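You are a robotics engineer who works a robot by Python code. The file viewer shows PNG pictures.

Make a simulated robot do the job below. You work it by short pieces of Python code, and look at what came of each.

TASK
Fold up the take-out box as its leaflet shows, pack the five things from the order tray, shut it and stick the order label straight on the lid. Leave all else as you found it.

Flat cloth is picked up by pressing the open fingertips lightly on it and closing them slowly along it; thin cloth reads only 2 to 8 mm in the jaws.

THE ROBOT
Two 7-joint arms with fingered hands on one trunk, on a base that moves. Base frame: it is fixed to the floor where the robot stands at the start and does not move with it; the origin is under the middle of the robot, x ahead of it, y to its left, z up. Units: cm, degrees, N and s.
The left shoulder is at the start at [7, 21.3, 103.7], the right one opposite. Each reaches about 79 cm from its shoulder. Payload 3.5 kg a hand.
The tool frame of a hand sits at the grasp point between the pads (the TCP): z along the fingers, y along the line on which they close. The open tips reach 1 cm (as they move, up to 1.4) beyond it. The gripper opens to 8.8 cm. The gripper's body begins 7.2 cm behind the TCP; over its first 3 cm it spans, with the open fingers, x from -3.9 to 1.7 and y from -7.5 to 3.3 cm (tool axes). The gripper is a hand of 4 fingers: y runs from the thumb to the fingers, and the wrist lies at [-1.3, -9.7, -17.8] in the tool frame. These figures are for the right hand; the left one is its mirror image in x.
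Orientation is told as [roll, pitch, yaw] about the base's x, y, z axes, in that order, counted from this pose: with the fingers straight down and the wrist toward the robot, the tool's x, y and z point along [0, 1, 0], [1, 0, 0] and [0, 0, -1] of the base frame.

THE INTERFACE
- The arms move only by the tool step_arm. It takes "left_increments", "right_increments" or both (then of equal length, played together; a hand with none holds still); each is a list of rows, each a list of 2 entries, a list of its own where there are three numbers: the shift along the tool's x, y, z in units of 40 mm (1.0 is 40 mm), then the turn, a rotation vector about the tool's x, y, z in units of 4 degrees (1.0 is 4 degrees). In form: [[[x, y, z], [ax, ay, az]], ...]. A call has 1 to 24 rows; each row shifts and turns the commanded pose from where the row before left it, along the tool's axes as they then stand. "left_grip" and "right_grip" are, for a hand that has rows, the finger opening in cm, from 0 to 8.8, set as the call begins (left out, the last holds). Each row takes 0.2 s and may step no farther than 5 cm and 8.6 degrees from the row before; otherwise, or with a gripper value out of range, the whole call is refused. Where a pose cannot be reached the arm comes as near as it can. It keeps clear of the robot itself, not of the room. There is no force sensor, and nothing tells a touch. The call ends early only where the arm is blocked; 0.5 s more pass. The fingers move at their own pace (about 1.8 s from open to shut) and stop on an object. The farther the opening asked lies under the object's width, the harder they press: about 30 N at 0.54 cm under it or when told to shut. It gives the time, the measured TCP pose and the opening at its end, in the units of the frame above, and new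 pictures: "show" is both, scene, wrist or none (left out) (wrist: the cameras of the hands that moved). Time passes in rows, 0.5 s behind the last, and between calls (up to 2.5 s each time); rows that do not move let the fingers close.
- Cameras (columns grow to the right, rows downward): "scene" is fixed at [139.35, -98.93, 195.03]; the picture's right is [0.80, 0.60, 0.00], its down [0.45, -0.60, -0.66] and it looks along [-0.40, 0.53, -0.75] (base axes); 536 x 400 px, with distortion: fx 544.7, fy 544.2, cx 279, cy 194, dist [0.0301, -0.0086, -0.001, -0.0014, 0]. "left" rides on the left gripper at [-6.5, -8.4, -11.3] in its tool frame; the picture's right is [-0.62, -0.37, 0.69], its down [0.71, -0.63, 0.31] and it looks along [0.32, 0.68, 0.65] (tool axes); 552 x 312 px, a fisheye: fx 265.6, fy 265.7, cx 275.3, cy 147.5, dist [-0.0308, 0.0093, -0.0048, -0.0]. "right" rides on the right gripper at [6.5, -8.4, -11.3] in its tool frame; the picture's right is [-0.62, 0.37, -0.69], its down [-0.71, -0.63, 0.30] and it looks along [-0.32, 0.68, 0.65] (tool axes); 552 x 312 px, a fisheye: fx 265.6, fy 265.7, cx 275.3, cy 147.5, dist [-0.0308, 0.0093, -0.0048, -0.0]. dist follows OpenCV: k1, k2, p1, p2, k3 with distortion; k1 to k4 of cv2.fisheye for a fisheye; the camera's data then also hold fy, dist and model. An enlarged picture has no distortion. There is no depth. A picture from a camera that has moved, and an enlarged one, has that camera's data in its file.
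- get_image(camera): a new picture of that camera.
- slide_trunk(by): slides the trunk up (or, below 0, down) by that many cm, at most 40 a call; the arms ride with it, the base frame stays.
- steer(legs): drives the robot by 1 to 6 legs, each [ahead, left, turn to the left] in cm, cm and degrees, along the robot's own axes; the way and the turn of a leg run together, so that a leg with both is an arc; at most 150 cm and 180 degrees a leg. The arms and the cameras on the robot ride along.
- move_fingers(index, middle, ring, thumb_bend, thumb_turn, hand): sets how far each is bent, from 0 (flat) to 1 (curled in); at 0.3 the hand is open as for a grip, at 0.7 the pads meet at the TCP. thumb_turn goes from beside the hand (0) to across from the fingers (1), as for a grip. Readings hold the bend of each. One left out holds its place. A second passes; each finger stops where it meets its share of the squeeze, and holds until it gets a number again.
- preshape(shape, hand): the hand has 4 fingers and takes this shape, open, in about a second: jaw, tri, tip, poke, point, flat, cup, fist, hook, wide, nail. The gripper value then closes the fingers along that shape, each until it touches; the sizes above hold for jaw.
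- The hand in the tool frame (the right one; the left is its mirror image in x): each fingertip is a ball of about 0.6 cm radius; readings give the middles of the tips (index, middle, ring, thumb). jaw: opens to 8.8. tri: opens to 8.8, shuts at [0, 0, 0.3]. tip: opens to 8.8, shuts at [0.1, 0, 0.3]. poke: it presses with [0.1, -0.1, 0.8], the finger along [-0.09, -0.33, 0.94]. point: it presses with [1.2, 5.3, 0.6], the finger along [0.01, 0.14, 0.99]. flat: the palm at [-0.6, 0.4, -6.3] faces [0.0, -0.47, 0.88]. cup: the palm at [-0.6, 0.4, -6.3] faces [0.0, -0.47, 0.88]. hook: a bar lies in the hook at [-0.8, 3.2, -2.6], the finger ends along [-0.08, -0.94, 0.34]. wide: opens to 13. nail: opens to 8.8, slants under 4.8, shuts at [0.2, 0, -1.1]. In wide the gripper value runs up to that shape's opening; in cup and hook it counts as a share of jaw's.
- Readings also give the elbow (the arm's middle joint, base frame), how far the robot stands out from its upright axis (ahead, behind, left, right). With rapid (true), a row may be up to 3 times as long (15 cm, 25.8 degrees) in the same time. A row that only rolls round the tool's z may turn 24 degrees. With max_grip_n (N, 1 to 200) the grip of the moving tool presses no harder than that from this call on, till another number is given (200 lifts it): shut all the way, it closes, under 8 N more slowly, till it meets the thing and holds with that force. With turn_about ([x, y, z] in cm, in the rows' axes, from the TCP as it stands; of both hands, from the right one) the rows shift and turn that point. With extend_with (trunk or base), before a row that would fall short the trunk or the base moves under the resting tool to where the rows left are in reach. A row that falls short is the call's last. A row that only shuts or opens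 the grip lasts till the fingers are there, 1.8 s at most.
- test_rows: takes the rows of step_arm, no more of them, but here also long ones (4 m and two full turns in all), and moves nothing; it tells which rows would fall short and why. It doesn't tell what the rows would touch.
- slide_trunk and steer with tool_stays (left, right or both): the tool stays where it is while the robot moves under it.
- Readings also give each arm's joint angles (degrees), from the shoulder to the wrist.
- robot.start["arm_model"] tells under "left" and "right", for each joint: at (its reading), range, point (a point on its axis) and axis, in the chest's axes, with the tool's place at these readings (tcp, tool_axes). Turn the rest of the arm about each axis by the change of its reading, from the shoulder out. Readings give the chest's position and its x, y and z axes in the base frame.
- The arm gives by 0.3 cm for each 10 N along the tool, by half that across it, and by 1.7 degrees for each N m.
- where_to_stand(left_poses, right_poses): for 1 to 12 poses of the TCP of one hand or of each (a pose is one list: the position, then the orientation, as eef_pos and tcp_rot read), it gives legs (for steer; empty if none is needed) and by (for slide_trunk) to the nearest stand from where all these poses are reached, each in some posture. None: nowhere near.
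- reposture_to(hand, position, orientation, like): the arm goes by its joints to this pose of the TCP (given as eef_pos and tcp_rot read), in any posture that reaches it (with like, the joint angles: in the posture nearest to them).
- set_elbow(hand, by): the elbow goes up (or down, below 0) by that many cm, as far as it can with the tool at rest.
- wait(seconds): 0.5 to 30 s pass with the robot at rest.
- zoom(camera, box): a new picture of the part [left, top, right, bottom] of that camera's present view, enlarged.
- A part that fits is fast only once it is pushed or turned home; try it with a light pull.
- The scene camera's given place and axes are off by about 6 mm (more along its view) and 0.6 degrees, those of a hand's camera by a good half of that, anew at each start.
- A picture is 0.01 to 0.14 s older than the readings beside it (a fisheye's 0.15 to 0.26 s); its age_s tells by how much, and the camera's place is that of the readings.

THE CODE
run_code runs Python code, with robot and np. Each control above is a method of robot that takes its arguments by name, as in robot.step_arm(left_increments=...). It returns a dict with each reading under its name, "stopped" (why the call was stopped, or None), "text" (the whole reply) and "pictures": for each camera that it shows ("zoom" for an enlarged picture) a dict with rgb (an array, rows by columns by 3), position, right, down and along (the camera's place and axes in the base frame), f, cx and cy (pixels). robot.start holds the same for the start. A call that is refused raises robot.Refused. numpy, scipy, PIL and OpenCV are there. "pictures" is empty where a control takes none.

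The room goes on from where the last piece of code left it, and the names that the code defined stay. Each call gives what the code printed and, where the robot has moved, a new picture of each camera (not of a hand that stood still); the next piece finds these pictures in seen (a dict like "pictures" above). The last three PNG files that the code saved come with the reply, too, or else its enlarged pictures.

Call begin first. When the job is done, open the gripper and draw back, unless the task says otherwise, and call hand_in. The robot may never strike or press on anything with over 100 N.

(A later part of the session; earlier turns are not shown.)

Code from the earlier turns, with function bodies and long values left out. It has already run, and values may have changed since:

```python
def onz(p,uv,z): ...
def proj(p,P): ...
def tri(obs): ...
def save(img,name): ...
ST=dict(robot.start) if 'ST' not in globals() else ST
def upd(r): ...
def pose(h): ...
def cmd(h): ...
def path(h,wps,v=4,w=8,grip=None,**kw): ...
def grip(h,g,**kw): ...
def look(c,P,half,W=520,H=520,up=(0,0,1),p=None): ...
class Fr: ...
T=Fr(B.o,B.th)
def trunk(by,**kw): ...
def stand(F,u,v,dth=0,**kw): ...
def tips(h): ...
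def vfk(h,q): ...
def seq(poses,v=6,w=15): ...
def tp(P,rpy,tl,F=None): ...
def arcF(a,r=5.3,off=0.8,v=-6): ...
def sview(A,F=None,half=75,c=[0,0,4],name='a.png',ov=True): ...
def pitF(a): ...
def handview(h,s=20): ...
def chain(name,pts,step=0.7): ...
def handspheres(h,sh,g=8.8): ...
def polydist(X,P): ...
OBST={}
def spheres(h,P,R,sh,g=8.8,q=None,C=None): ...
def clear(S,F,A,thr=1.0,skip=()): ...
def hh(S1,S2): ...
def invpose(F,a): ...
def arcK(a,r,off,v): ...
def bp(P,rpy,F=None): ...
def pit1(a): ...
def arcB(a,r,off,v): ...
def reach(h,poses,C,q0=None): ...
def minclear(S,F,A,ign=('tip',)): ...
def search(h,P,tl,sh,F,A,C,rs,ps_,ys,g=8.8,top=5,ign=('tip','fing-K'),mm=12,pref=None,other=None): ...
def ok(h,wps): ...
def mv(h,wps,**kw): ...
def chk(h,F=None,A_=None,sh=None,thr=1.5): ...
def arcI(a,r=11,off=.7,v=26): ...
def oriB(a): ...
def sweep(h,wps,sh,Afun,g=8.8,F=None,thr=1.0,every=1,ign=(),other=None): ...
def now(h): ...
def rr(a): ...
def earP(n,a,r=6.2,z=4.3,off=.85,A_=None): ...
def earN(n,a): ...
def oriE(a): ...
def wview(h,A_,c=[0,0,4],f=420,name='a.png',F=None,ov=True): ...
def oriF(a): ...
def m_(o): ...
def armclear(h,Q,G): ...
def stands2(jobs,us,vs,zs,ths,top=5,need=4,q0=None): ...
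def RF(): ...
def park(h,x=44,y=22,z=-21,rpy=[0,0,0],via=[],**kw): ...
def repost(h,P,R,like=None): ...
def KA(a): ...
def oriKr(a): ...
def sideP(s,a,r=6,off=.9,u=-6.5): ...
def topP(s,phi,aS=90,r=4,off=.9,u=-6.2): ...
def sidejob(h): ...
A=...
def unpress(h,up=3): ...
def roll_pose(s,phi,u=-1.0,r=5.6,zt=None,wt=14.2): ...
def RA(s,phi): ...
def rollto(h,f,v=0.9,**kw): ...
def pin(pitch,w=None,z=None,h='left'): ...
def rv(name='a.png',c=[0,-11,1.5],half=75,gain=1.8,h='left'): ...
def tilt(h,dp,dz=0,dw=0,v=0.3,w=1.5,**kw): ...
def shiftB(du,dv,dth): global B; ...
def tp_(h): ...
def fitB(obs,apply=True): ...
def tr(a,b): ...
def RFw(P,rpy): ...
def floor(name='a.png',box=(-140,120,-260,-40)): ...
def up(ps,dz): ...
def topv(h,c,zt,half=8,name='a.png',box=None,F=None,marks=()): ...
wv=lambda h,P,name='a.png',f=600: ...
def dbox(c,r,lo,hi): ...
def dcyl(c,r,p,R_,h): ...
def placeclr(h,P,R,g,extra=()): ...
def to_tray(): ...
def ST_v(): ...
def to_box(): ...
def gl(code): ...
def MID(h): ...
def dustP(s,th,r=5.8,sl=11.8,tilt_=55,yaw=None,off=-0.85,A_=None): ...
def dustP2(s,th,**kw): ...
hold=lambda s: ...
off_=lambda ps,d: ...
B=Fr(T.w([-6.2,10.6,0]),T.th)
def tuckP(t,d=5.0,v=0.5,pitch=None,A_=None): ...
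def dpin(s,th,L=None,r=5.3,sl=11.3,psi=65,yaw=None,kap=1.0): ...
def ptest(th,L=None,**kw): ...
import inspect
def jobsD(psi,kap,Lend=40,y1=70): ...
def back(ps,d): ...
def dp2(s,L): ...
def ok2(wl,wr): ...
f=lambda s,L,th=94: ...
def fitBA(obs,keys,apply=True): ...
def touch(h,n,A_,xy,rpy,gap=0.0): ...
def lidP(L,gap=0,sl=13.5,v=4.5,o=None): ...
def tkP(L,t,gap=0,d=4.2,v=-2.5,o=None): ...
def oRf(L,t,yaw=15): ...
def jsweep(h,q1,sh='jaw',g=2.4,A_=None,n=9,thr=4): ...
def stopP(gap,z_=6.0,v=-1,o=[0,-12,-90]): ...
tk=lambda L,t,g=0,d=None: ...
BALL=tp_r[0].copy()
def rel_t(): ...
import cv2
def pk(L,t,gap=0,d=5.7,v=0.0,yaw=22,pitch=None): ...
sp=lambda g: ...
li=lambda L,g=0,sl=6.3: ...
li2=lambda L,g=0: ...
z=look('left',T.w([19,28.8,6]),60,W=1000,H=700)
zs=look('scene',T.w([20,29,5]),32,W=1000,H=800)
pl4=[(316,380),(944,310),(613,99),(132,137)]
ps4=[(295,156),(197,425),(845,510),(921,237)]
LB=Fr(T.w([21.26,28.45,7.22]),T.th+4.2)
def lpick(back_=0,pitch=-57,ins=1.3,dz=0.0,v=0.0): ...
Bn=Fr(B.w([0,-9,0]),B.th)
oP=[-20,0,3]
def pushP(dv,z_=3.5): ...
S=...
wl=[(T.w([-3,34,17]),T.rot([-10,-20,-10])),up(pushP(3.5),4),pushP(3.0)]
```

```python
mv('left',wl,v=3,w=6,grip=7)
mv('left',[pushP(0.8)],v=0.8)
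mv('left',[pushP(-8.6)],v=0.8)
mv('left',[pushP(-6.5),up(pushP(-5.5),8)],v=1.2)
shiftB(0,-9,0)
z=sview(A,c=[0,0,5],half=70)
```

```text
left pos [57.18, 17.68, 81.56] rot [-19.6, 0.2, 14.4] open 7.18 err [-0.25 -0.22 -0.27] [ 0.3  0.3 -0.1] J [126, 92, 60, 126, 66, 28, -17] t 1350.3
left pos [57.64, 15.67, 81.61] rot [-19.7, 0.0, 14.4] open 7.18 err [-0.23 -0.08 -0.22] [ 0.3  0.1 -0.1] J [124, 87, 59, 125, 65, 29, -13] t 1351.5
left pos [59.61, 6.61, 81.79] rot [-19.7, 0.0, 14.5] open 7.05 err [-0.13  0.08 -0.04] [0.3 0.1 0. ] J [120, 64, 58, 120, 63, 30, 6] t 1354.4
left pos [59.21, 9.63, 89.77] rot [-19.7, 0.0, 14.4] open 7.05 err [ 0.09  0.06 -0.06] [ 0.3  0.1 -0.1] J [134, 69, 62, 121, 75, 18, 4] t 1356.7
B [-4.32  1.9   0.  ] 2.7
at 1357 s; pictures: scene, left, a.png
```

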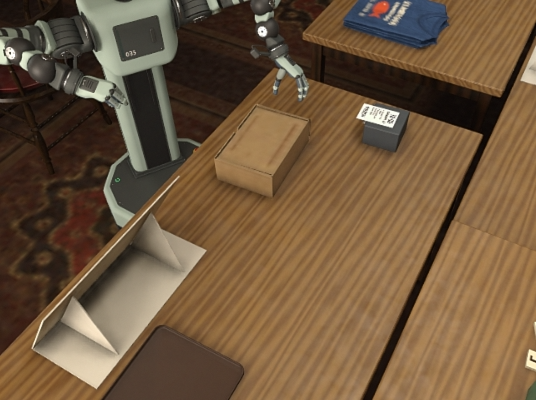

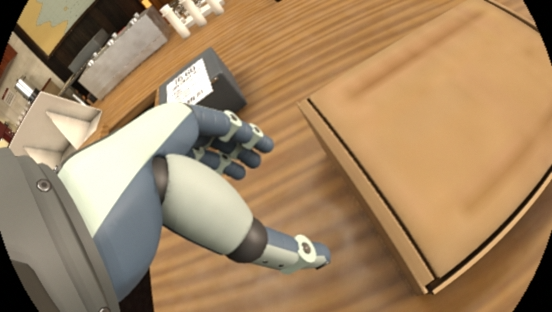

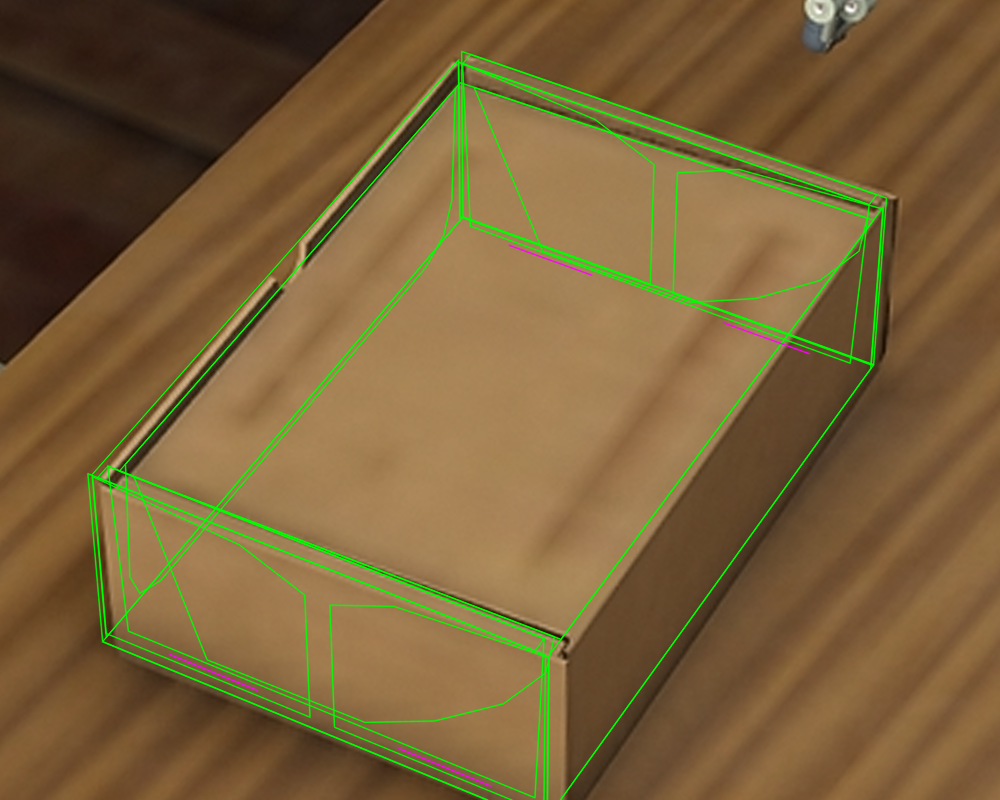

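```python
mv('left',[bp([-2,13,25],[-5,-5,-50])],v=3,w=6)
tv=topv('left',[0,0],8.35,half=16,name='a.png',F=B,marks=[(9.13,13.43),(9.13,-13.43),(-9.13,13.43),(-9.13,-13.43)])
```

```text
left pos [58.05, 4.8, 103.11] rot [-5.1, -4.7, -38.4] open 7.05 err [-0.01  0.04 -0.22] [0.1 0.3 0.1] J [148, 60, 63, 102, 68, -16, -55] t 1359.3
at 1359 s; pictures: scene, left, a.png
```

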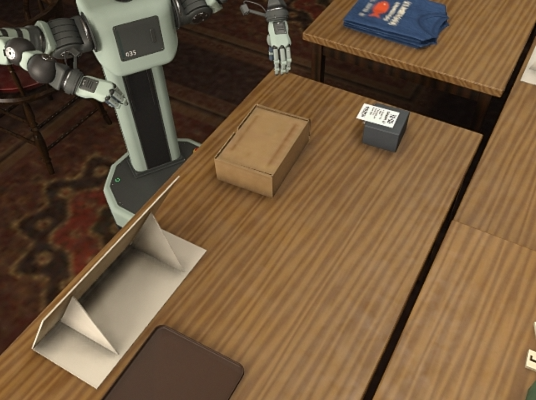

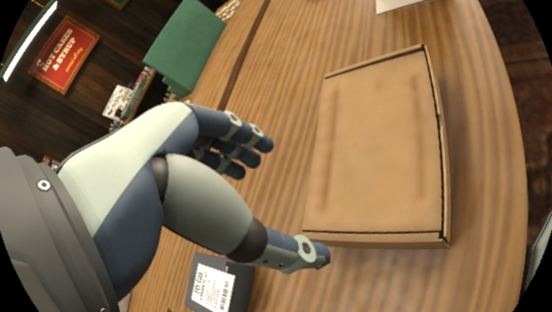

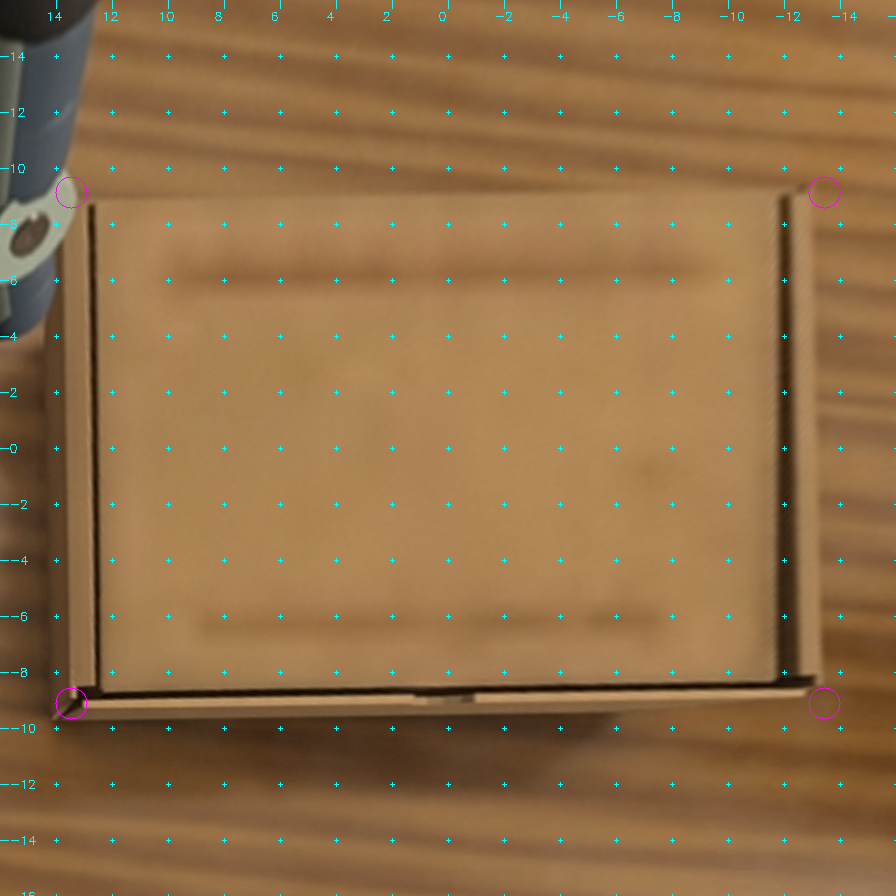

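```python
shiftB(0,0.2,1.0)
def lplace(h_=1.7,pitch=-57,u=-4.1,v=-2.1):
    R=B.rot([0,pitch,0]); return (B.w([u,v,8.2+h_])-R@[0.05,0,0.3],R)
Jp={'left':[lpick(8,dz=1.5),lpick(0,ins=1.6),lpick(3,dz=10)]}
stands2(Jp,[-76,-70,-64,-58],[-10,0,10,19],[96,102.5,110,118],[-34,-20,-5,10,25],top=6)
print('place')
rp=lambda u,v,h_: tp([u,v,8.2+0.6+h_],[25,-5,45],BALL)
Jq={'left':[lplace(12),lplace(1.7),lplace(3,u=-11)],'right':[rp(4.5,-2,6),rp(4.5,-2,0)]}
stands2(Jq,[-82,-76,-70,-64,-58],[-20,-10,0,10],[96,102.5,110,118],[-20,-5,10,25],top=6)
print('all')
Ja={'left':Jp['left']+Jq['left'],'right':Jq['right']}
stands2(Ja,[-76,-72,-68,-64,-60],[-20,-10,0,10],[96,102.5,110,118],[-20,-5,10,25],top=4)
```

```text
B [-4.33  2.1   0.  ] 3.7
[-64.0, 19.0, 96.0, -20.0] margin 38 clr 18.0 | l 38 [125, 34, 30, 103, 31, 74, -15]->[132, 34, 31, 92, 25, 58, -26]
[-64.0, 10.0, 96.0, -5.0] margin 37 clr 18.0 | l 37 [120, 27, 28, 94, -4, 63, -41]->[119, 32, 46, 80, 5, 48, -51]
[-70.0, 19.0, 102.5, -34.0] margin 37 clr 18.0 | l 37 [124, 37, 3, 96, 19, 73, -5]->[133, 33, -2, 87, 17, 57, -7]
[-58.0, 0.0, 96.0, -5.0] margin 37 clr 18.0 | l 37 [132, 36, 2, 107, -40, 61, -61]->[132, 49, 30, 97, -9, 46, -61]
[-58.0, 19.0, 96.0, -5.0] margin 37 clr 18.0 | l 37 [114, 24, 51, 103, 35, 78, -22]->[119, 26, 56, 92, 28, 63, -36]
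[-58.0, 0.0, 96.0, 10.0] margin 37 clr 18.0 | l 37 [116, 28, 31, 93, -25, 53, -61]->[114, 30, 51, 80, -5, 40, -60]
place
[-64.0, -10.0, 96.0, 25.0] margin 22 clr 9.0 | l 22 [118, 2, 81, 102, 50, 66, -23]->[100, 8, 79, 120, 26, 90, -50] | r 40 [130, 34, 42, 69, 17, -43, -38]->[124, 37, 43, 73, 16, -36, -41]
[-70.0, -10.0, 96.0, 25.0] margin 19 clr 12.3 | l 19 [114, -1, 76, 87, 27, 59, -45]->[106, 4, 68, 107, 5, 79, -60] | r 22 [118, 24, 37, 39, 4, -59, -31]->[115, 27, 37, 46, 2, -51, -34]
[-64.0, -20.0, 96.0, 25.0] margin 18 clr 7.6 | l 18 [121, 21, 68, 110, 18, 60, -47]->[128, 9, 34, 126, -33, 79, -64] | r 31 [122, 19, 47, 53, 18, -44, -33]->[117, 21, 48, 59, 16, -36, -35]
[-64.0, -10.0, 102.5, 25.0] margin 15 clr 9.6 | l 15 [111, 2, 73, 104, 32, 74, -35]->[106, -1, 59, 117, 15, 93, -40] | r 43 [125, 36, 39, 73, 11, -36, -38]->[118, 37, 40, 75, 8, -31, -42]
[-70.0, -10.0, 102.5, 25.0] margin 15 clr 12.5 | l 15 [110, -2, 67, 89, 14, 65, -49]->[106, -4, 50, 103, -16, 82, -62] | r 27 [115, 27, 36, 47, 1, -51, -33]->[109, 28, 37, 48, -2, -46, -36]
[-64.0, -20.0, 102.5, 25.0] margin 11 clr 8.0 | l 11 [119, 16, 53, 111, -4, 66, -55]->[128, -12, 17, 122, -38, 88, -44] | r 34 [117, 21, 47, 59, 14, -36, -34]->[110, 22, 47, 61, 11, -30, -37]
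all
[-64.0, 0.0, 96.0, 10.0] margin 8 clr 12.8 | l 8 [108, 22, 38, 74, -17, 44, -54]->[91, 6, 83, 119, 14, 107, -70] | r 31 [122, 22, 44, 54, 8, -56, -38]->[118, 25, 44, 59, 7, -50, -42]
[-64.0, 10.0, 96.0, 10.0] margin 7 clr 15.3 | l 7 [106, 12, 46, 75, -5, 53, -51]->[90, -13, 84, 101, 11, 108, -74] | r 32 [126, 32, 34, 55, -1, -64, -39]->[121, 34, 34, 60, -3, -57, -42]
[-60.0, -10.0, 96.0, 10.0] margin 4 clr 8.7 | l 4 [113, 34, 27, 79, -30, 37, -58]->[92, 27, 82, 140, 19, 108, -65] | r 36 [122, 16, 54, 62, 18, -44, -37]->[117, 18, 55, 66, 17, -37, -40]
[-60.0, -10.0, 102.5, 10.0] margin 3 clr 9.1 | l 3 [104, 29, 22, 73, -38, 41, -57]->[104, 16, 56, 136, 11, 112, -47] | r 39 [117, 18, 53, 67, 15, -37, -39]->[111, 19, 53, 68, 12, -31, -43]
at 1359 s; pictures: none, as the robot has not moved
```

```python
wl=[(T.w([2,27,24]),T.rot([-3,-30,-15])),lpick(8,dz=5,ins=1.6),lpick(5,dz=0,ins=1.6)]
print(ok('left',wl+[lpick(0,ins=1.6),lpick(3,dz=10)])); sweep('left',wl+[lpick(0,ins=1.6),lpick(3,dz=10)],'jaw',A,g=2.5,thr=3)
stands2(Jp,[-70,-67,-64.4],[18.7],[98,102.5],[-34,-27,-20],top=18)
```

```text
True
0 [136, 85, 78, 116, 69, 28, -50] 0.0 {}
1 [96, 70, 46, 107, -70, 68, -124] 0.0 {'cam-Sl': 3.0}
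2 [92, 65, 44, 96, -62, 65, -107] 0.0 {'cam-Kl': 2.3, 'cam-Sl': 2.1, 'cam-Gl': 2.2, 'cam-Il': 2.9}
3 [92, 63, 48, 84, -40, 60, -88] 0.0 {'cam-Kl': 2.4, 'cam-Sl': 2.1, 'cam-Gl': 2.7, 'cam-Il': 3.0, 'fing-disp': 1.6, 'tip-disp': 0.1, 'cam-K': 2.6, 'thumb-disp': 2.2, 'ttip-disp': 0.8}
4 [109, 74, 52, 102, -29, 64, -97] 0.0 {'cam-K': 2.9, 'cam-Kl': 2.5, 'cam-Sl': 2.1, 'cam-Gl': 2.2, 'cam-Il': 3.0, 'ttip-disp': 1.8, 'tip-disp': 2.7}
[-67.0, 18.7, 98.0, -20.0] margin 40 clr 18.0 | l 40 [122, 30, 25, 95, 21, 70, -18]->[126, 32, 30, 84, 18, 55, -30]
[-64.4, 18.7, 98.0, -20.0] margin 40 clr 18.0 | l 40 [123, 32, 27, 102, 28, 74, -14]->[130, 33, 28, 91, 23, 59, -25]
[-67.0, 18.7, 102.5, -27.0] margin 39 clr 18.0 | l 39 [121, 34, 14, 98, 22, 76, -9]->[130, 32, 11, 90, 19, 60, -14]
[-70.0, 18.7, 98.0, -27.0] margin 38 clr 18.0 | l 38 [126, 34, 14, 94, 17, 67, -15]->[131, 35, 16, 82, 16, 51, -24]
[-64.4, 18.7, 102.5, -20.0] margin 37 clr 18.0 | l 37 [116, 30, 24, 99, 24, 78, -12]->[125, 30, 24, 91, 20, 62, -21]
[-67.0, 18.7, 102.5, -20.0] margin 37 clr 18.0 | l 37 [115, 28, 23, 92, 17, 73, -16]->[121, 30, 26, 83, 15, 58, -26]
[-70.0, 18.7, 102.5, -34.0] margin 37 clr 18.0 | l 37 [124, 37, 2, 96, 18, 73, -5]->[133, 33, -3, 87, 16, 56, -7]
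[-70.0, 18.7, 102.5, -27.0] margin 35 clr 18.0 | l 35 [118, 33, 13, 90, 15, 71, -13]->[125, 34, 14, 81, 13, 55, -21]
[-64.4, 18.7, 102.5, -27.0] margin 34 clr 18.0 | l 34 [122, 37, 17, 105, 28, 81, -6]->[133, 32, 10, 97, 25, 64, -8]
[-67.0, 18.7, 98.0, -27.0] margin 34 clr 18.0 | l 34 [128, 36, 14, 102, 25, 72, -10]->[136, 34, 13, 91, 21, 56, -17]
[-67.0, 18.7, 102.5, -34.0] margin 34 clr 18.0 | l 34 [127, 39, 4, 104, 26, 78, -1]->[136, 30, -6, 96, 22, 60, 2]
[-70.0, 18.7, 98.0, -20.0] margin 32 clr 18.0 | l 32 [119, 29, 24, 87, 15, 65, -23]->[121, 31, 32, 73, 14, 50, -34]
[-64.4, 18.7, 102.5, -34.0] margin 31 clr 18.0 | l 31 [128, 43, 8, 110, 32, 83, -1]->[139, 29, -5, 103, 29, 64, 7]
[-70.0, 18.7, 98.0, -34.0] margin 31 clr 18.0 | l 31 [133, 37, 0, 100, 21, 69, -6]->[139, 31, -5, 88, 18, 51, -7]
[-64.4, 18.7, 98.0, -27.0] margin 30 clr 18.0 | l 30 [130, 39, 18, 108, 32, 77, -8]->[140, 32, 11, 98, 26, 59, -11]
[-70.0, 18.7, 102.5, -20.0] margin 29 clr 18.0 | l 29 [112, 27, 22, 83, 12, 67, -21]->[116, 30, 29, 73, 11, 53, -31]
[-67.0, 18.7, 98.0, -34.0] margin 27 clr 18.0 | l 27 [136, 38, 2, 107, 30, 74, 0]->[143, 26, -9, 97, 23, 55, 3]
[-64.4, 18.7, 98.0, -34.0] margin 24 clr 18.0 | l 24 [138, 43, 6, 113, 37, 79, 0]->[146, 24, -10, 104, 28, 58, 9]
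at 1359 s; pictures: scene
```

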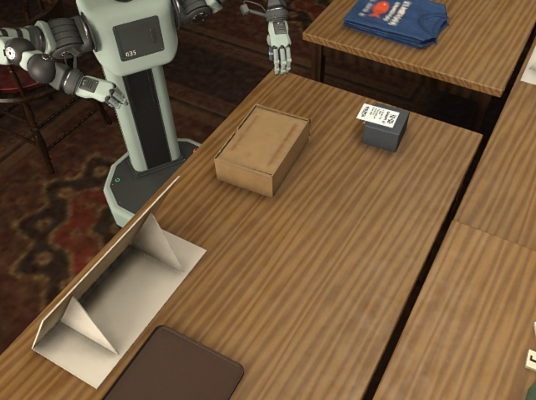

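```python
stand(T,-66,17,-20)
trunk(100-ST['chest position'][2])
print(T.l(cmd('left')[0]).round(1),T.l(cmd('right')[0]).round(1))
wl=[(T.w([4,28,22]),T.rot([-3,-35,-8])),lpick(8,dz=7,ins=1.6)]
sweep('left',wl,'jaw',A,g=2.5,thr=4)
mv('left',wl,v=3,w=6,grip=2.5)
print(T.l(ST['left_elbow']).round(1),chk('left',thr=6))
```

```text
[] None [-1.19, -1.99, -11.7] [-66.52  17.14]
[] None [-0.54, -1.77, 100.0]
[-8.9 26.4 22.3] [-25.6 -13.6  24.1]
0 [131, 63, 65, 105, 47, 32, -48] 0.0 {}
1 [115, 52, 42, 101, -15, 69, -73] 0.0 {}
left pos [71.76, 19.71, 92.72] rot [-0.1, -57.0, 13.2] open 2.51 err [-0.04 -0.03  0.01] [-0.1 -0.   0.1] J [122, 48, 34, 102, -5, 70, -58] t 1365.0
[-27.   47.6  30.5] {'cam-L': 5.3, 'cam-Fl': 5.8, 'cam-Kl': 5.7, 'cam-Dl': 5.3, 'cam-Sl': 4.3, 'cam-Gl': 4.3, 'cam-Il': 4.9}
at 1365 s; pictures: scene, right, left
```

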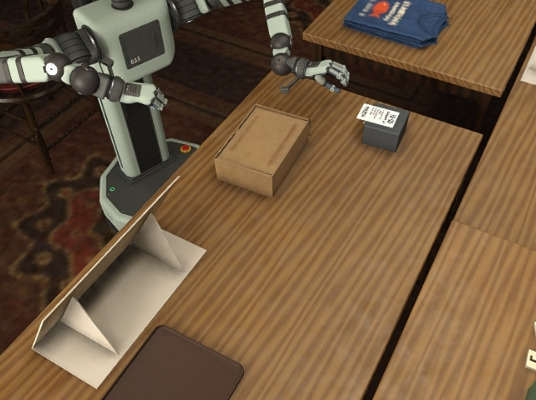

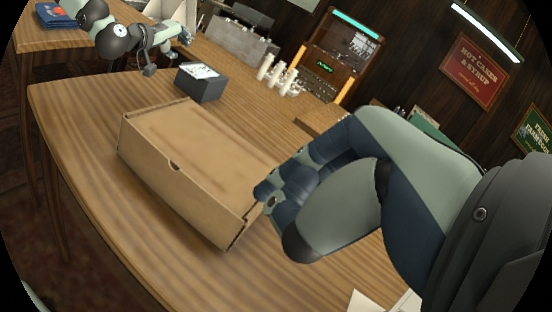

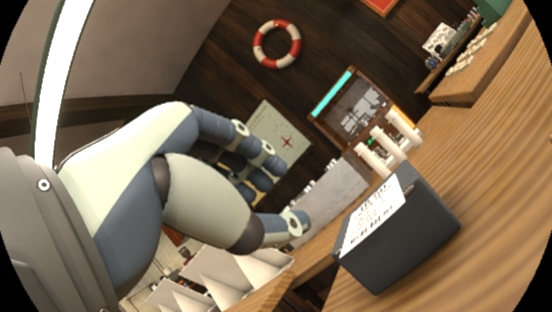

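```python
mv('left',[lpick(4,dz=3,ins=1.6),lpick(4,dz=0,ins=1.6)],v=1.2,w=3)
LC=[(-5.71,3.81,0),(-5.71,-3.81,0),(5.71,-3.81,0),(5.71,3.81,0)]
def labov(pic,F,name,extra_=()):
    im=pic['rgb'].copy(); uv=[proj(pic,F.w(c))[0] for c in LC]
    for i in range(4): cv2.line(im,tuple(int(round(x)) for x in uv[i]),tuple(int(round(x)) for x in uv[(i+1)%4]),(0,255,0),1)
    for P in extra_:
        u_=proj(pic,P)[0]; cv2.circle(im,(int(u_[0]),int(u_[1])),3,(255,0,0),-1)
    save(im,name)
z=look('left',LB.w([-6,0,0]),85,W=1000,H=700); labov(z,LB,'a.png',tips('left'))
zs=look('scene',LB.w([-5,0,0]),32,W=1000,H=800); labov(zs,LB,'b.png',tips('left'))
print([LB.l(t).round(2).tolist() for t in tips('left')],LB.l(z['position']).round(2))
```

```text
left pos [75.34, 20.6, 85.55] rot [0.0, -57.1, 13.4] open 2.51 err [-0.36 -0.04 -0.16] [ 0.  -0.1  0.4] J [110, 40, 29, 87, -14, 67, -53] t 1367.1
[[-7.54, -0.55, 1.39], [-7.43, 0.88, 1.41], [-7.7, 2.35, 1.64], [-9.61, 0.04, -1.74]] [-22.46  -6.49  -1.11]
at 1367 s; pictures: scene, left, a.png, b.png
```

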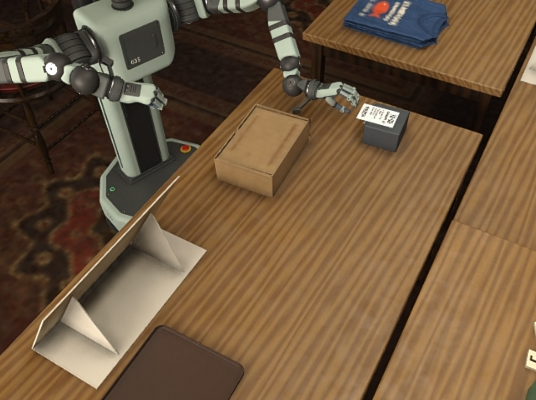

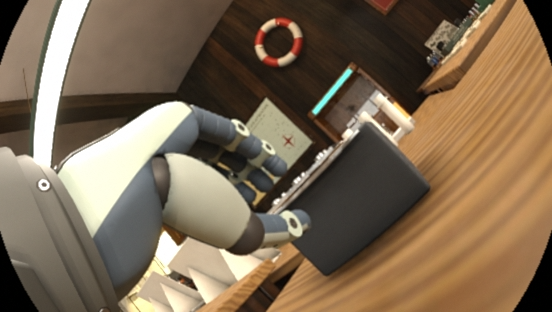

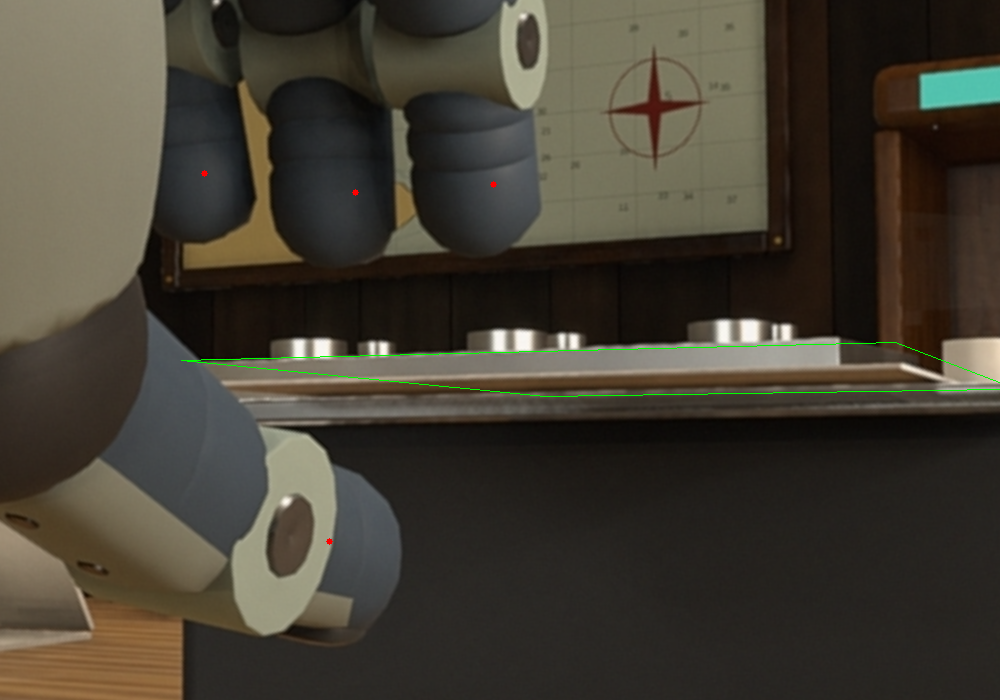

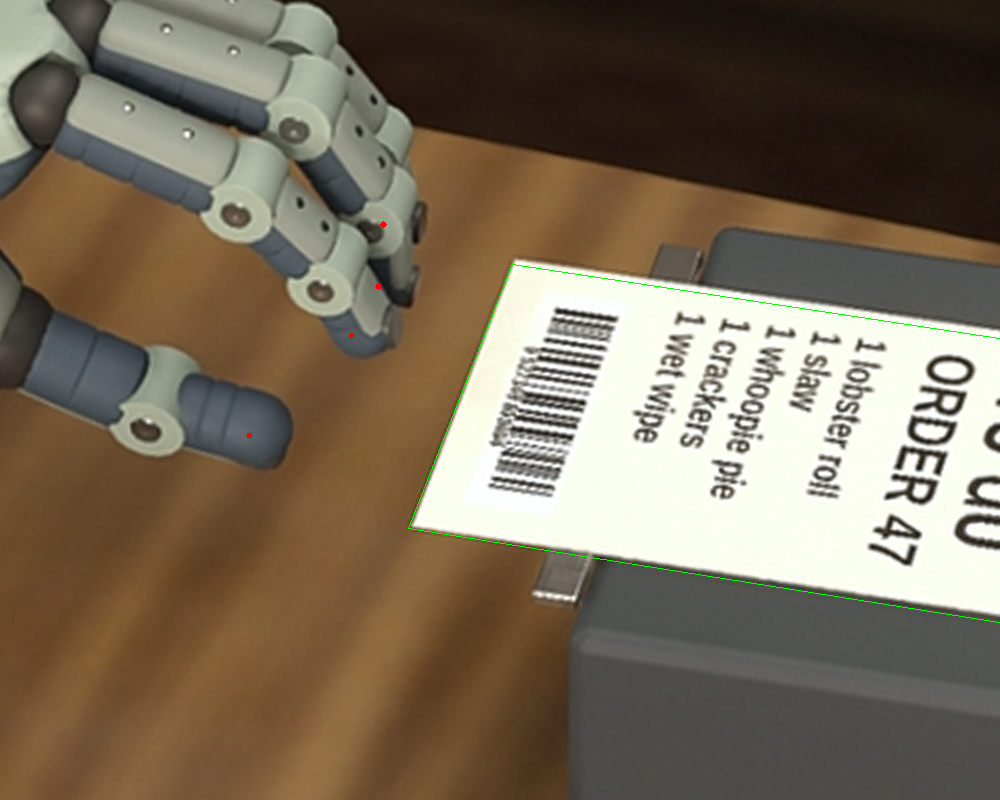

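```python
LB=Fr(LB.w([0,0,-0.2]),LB.th)
mv('left',[lpick(2,dz=0.12,ins=1.6),lpick(0,dz=0.12,ins=1.8)],v=0.5,w=2)
grip('left',1.0); upd(robot.wait(seconds=0.6))
z=look('left',LB.w([-4.5,0,0]),70,W=1000,H=700); labov(z,LB,'a.png',tips('left'))
zs=look('scene',LB.w([-4,0,0]),32,W=1000,H=800); labov(zs,LB,'b.png',tips('left'))
print([LB.l(t).round(2).tolist() for t in tips('left')],LB.l(z['position']).round(2))
```

```text
left pos [79.51, 21.5, 85.47] rot [-0.1, -57.1, 13.2] open 2.51 err [-0.28 -0.08 -0.16] [-0.  -0.1  0.1] J [105, 38, 34, 73, -10, 58, -50] t 1369.5
left pos [79.56, 21.54, 85.48] rot [-0.2, -57.1, 13.2] open 0.79 err [-0.23 -0.04 -0.15] [-0.1 -0.1  0.1] J [104, 37, 34, 73, -10, 58, -50] t 1371.0
[[-3.66, -0.46, 0.85], [-3.53, 0.89, 0.86], [-3.78, 2.27, 1.08], [-4.82, -0.05, -1.02]] [-18.19  -6.47  -1.1 ]
at 1372 s; pictures: scene, left, a.png, b.png
```

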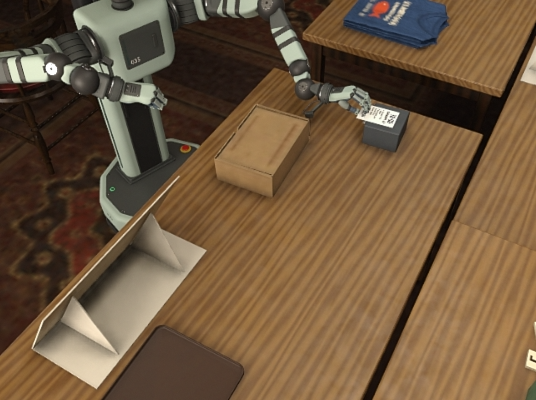

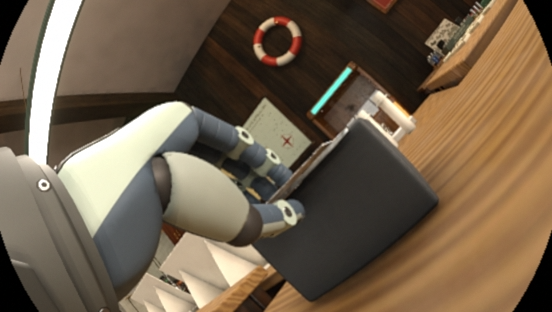

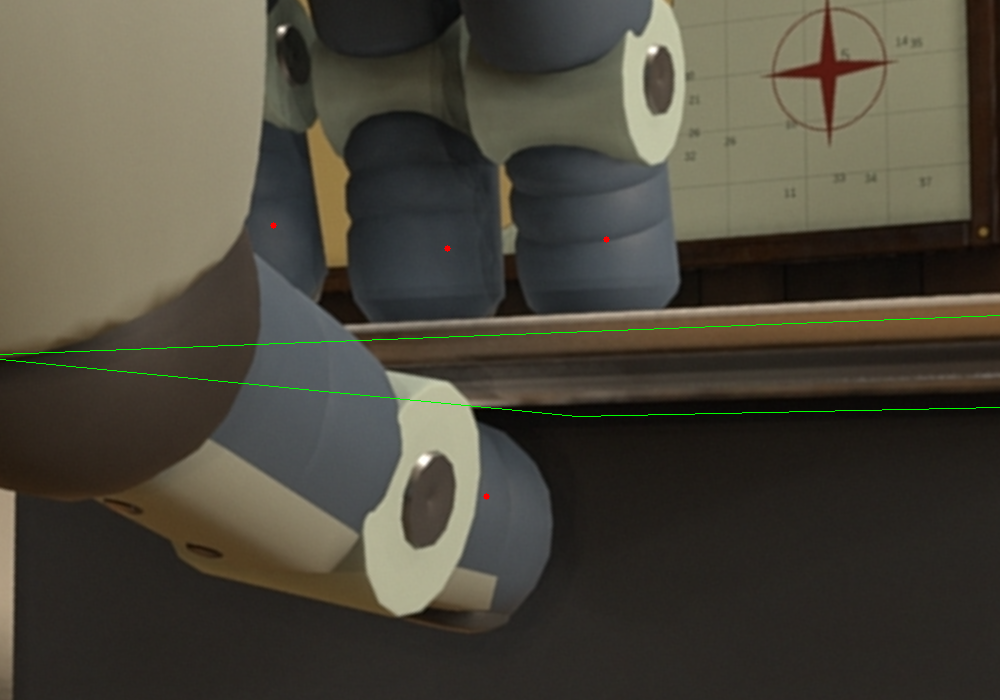

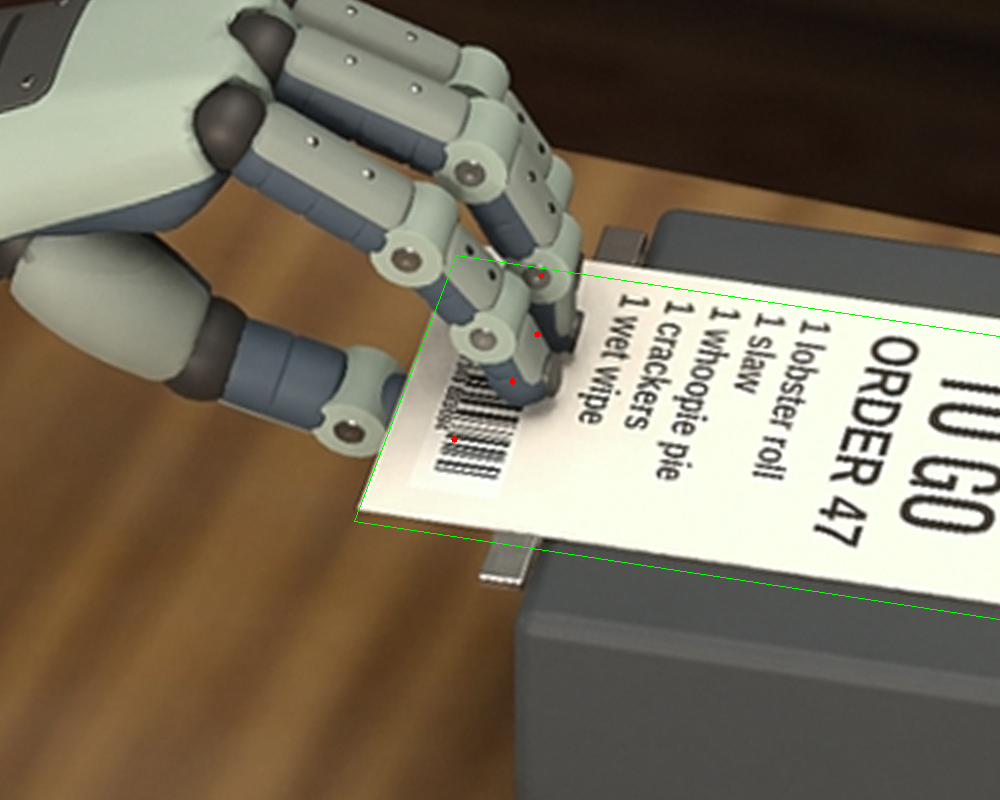

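```python
mv('left',[lpick(0,dz=0.3,ins=1.8)],v=0.15)
grip('left',0,max_grip_n=15); upd(robot.wait(seconds=0.8))
z=look('left',LB.w([-4.5,0,0]),70,W=1000,H=700); labov(z,LB,'a.png',tips('left'))
zs=look('scene',LB.w([-1,0,0]),36,W=1000,H=800); labov(zs,LB,'b.png',tips('left'))
print([LB.l(t).round(2).tolist() for t in tips('left')],ST['left_opening'])
```

```text
left pos [79.63, 21.59, 85.78] rot [-0.2, -57.1, 13.2] open 0.95 err [-0.16  0.01 -0.03] [-0.1 -0.1  0.1] J [105, 38, 34, 74, -10, 58, -50] t 1372.2
left pos [79.54, 21.55, 85.76] rot [0.1, -57.2, 13.1] open 0.02 err [-0.25 -0.03 -0.05] [ 0.1 -0.2  0.2] J [105, 38, 34, 73, -10, 58, -50] t 1373.1
[[-3.86, -0.45, 0.78], [-3.75, 0.86, 0.91], [-4.25, 2.31, 0.73], [-4.46, -0.05, 0.11]] 0.07
at 1374 s; pictures: scene, left, a.png, b.png
```

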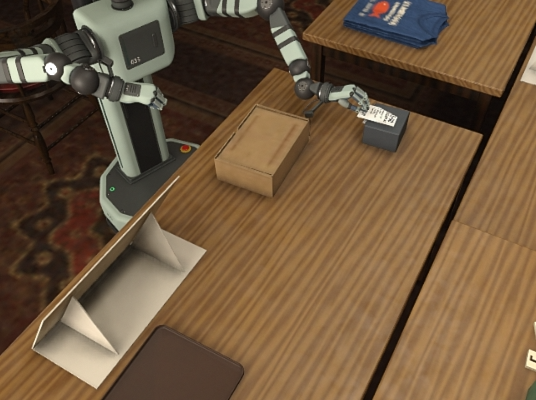

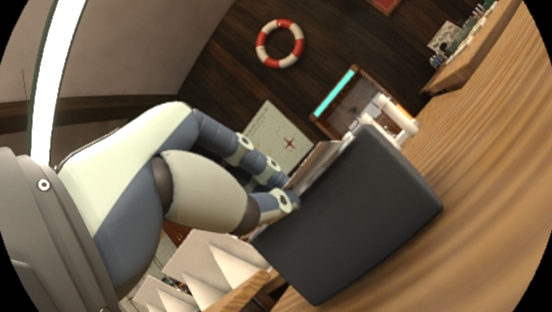

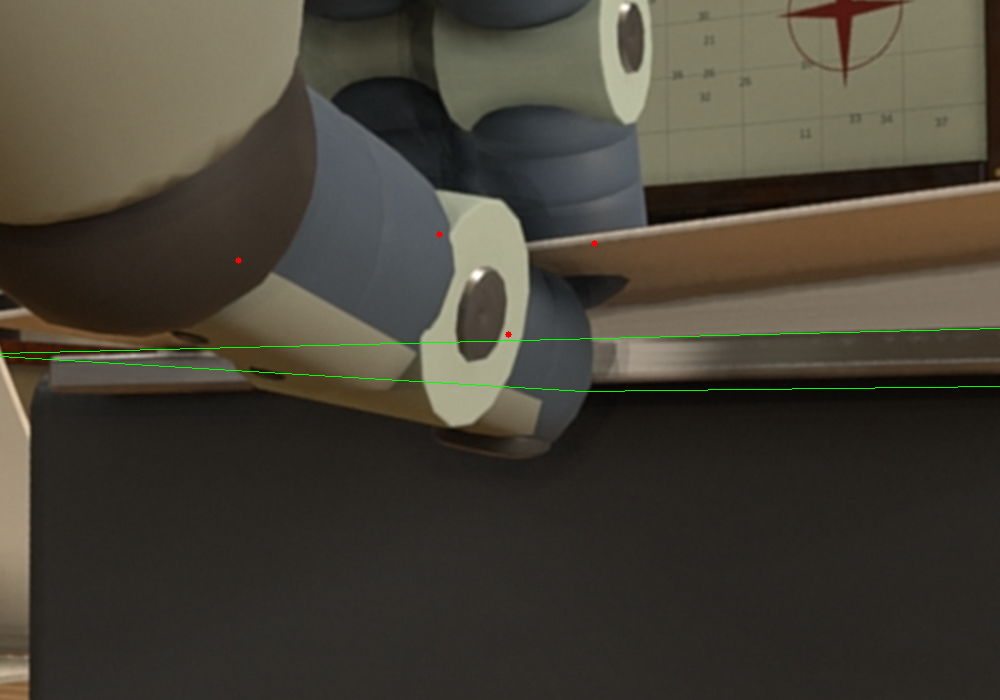

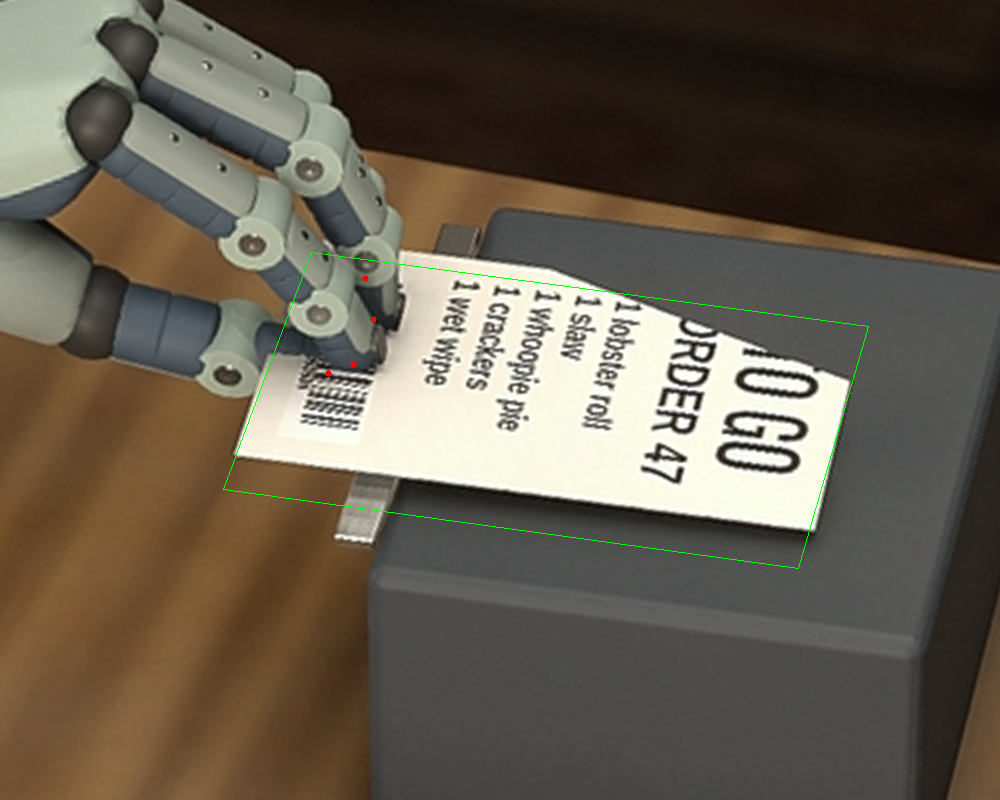

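```python
mv('left',[lpick(0,dz=1.5,ins=1.8),lpick(0,dz=3.3,ins=1.9)],v=0.4)
z=look('left',LB.w([-3,0,2]),100,W=1000,H=700); save(z['rgb'],'a.png')
zs=look('scene',LB.w([-1,0,1]),36,W=1000,H=800); labov(zs,LB,'b.png',tips('left'))
print([LB.l(t).round(2).tolist() for t in tips('left')],ST['left_opening'])
```

```text
left pos [79.68, 21.54, 88.48] rot [0.0, -57.1, 13.1] open 0.0 err [-0.21 -0.06 -0.33] [ 0.  -0.1  0.1] J [109, 39, 36, 76, -6, 57, -51] t 1375.9
[[-3.88, -0.48, 3.4], [-3.89, 0.9, 3.12], [-4.4, 2.29, 3.18], [-4.29, 0.07, 2.78]] 0.0
at 1376 s; pictures: scene, left, a.png, b.png
```

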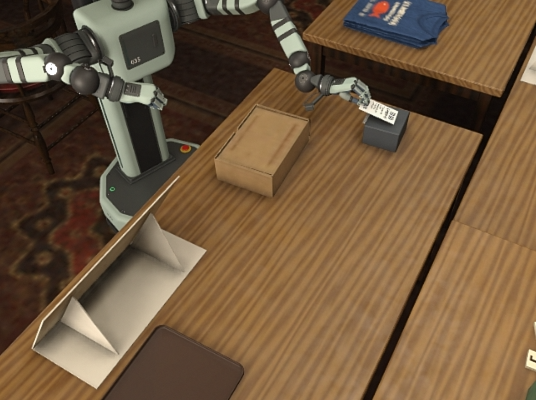

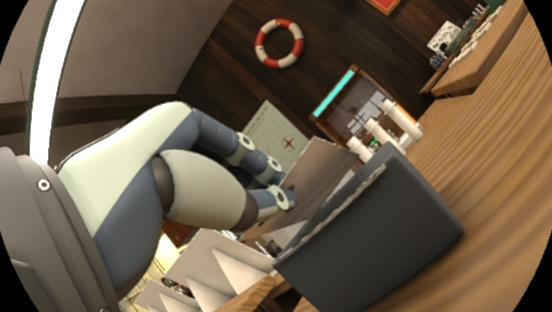

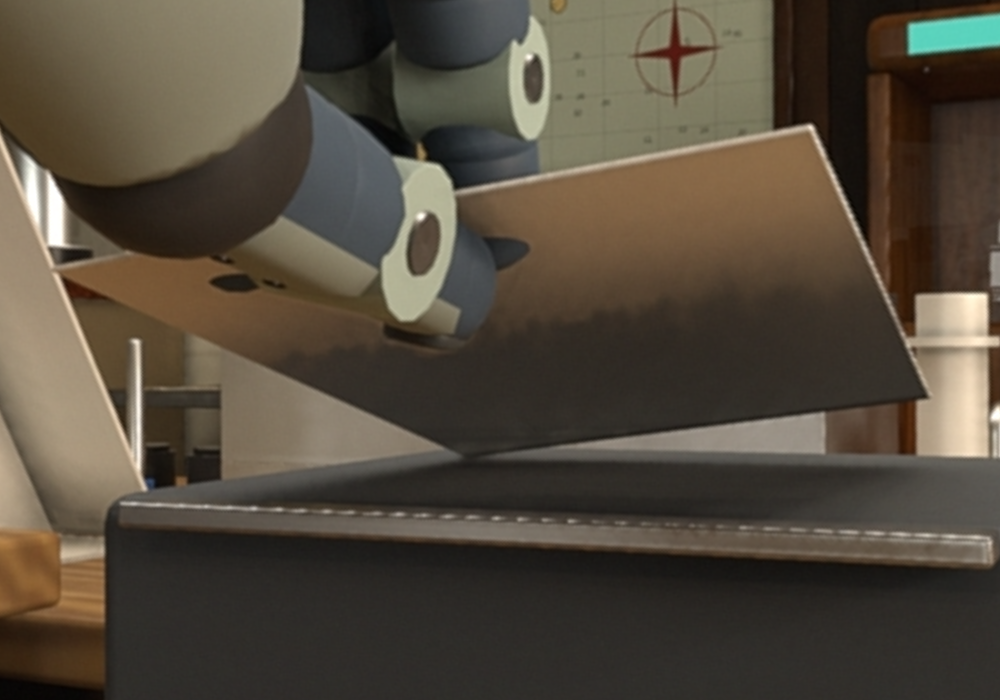

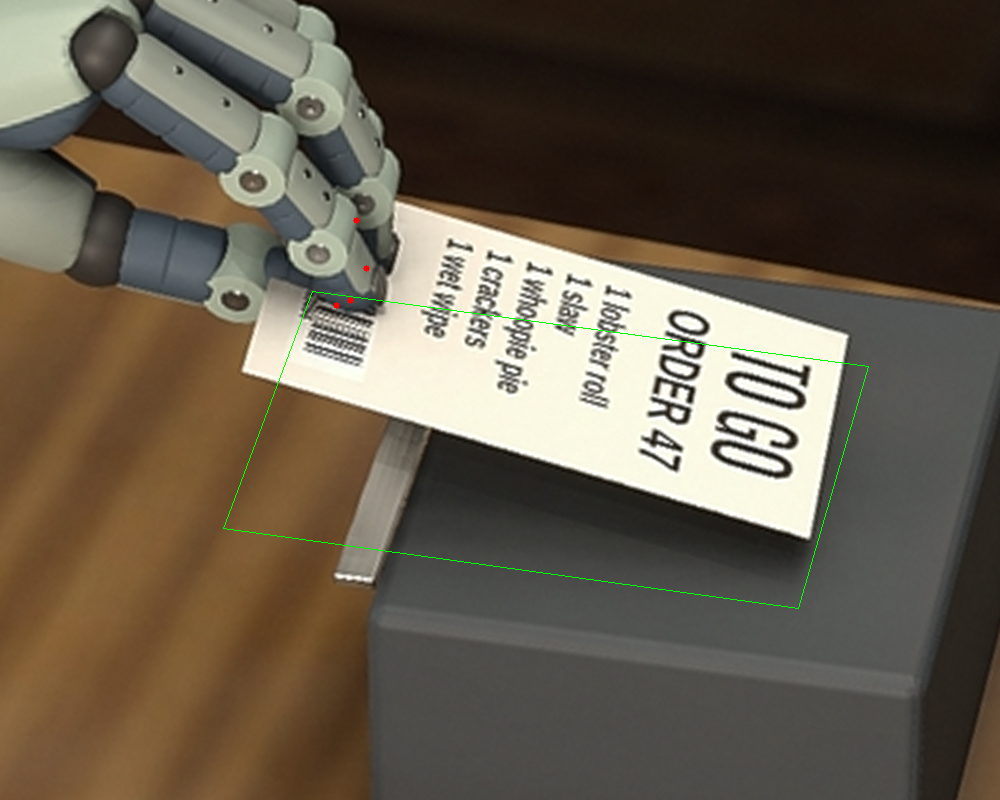

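```python
p,R=cmd('left')
path('left',[(p+[0,0,0.05],R)],v=0.05,max_grip_n=5); upd(robot.wait(seconds=1.0))
print([LB.l(t).round(2).tolist() for t in tips('left')],ST['left_opening'])
mv('left',[lpick(0,dz=6,ins=1.9),lpick(0,dz=9,ins=1.9)],v=0.6)
z=look('left',LB.w([-2,0,7]),110,W=1000,H=700); save(z['rgb'],'a.png')
zs=look('scene',LB.w([-1,0,6]),36,W=1000,H=800); save(zs['rgb'],'b.png')
p,R=pose('left'); print(((tips('left')-p)@R).round(2).tolist(),ST['left_opening'])
```

```text
left pos [79.55, 21.64, 88.67] rot [-0.1, -57.1, 13.2] open 0.0 err [-0.34  0.04 -0.19] [-0.  -0.1  0.1] J [109, 39, 36, 76, -6, 57, -51] t 1376.6
[[-3.81, -0.41, 3.56], [-3.95, 0.99, 3.53], [-4.34, 2.31, 3.47], [-4.44, 0.16, 2.77]] 0.0
left pos [79.76, 21.51, 94.47] rot [-0.1, -57.0, 13.2] open 0.0 err [-0.13 -0.09 -0.04] [-0.1 -0.   0.1] J [114, 42, 42, 78, 0, 54, -54] t 1380.2
[[-0.47, 0.38, 0.27], [1.0, 0.34, 0.34], [2.29, -0.01, -0.02], [-0.04, -0.46, 0.18]] 0.0
at 1380 s; pictures: scene, left, a.png, b.png
```

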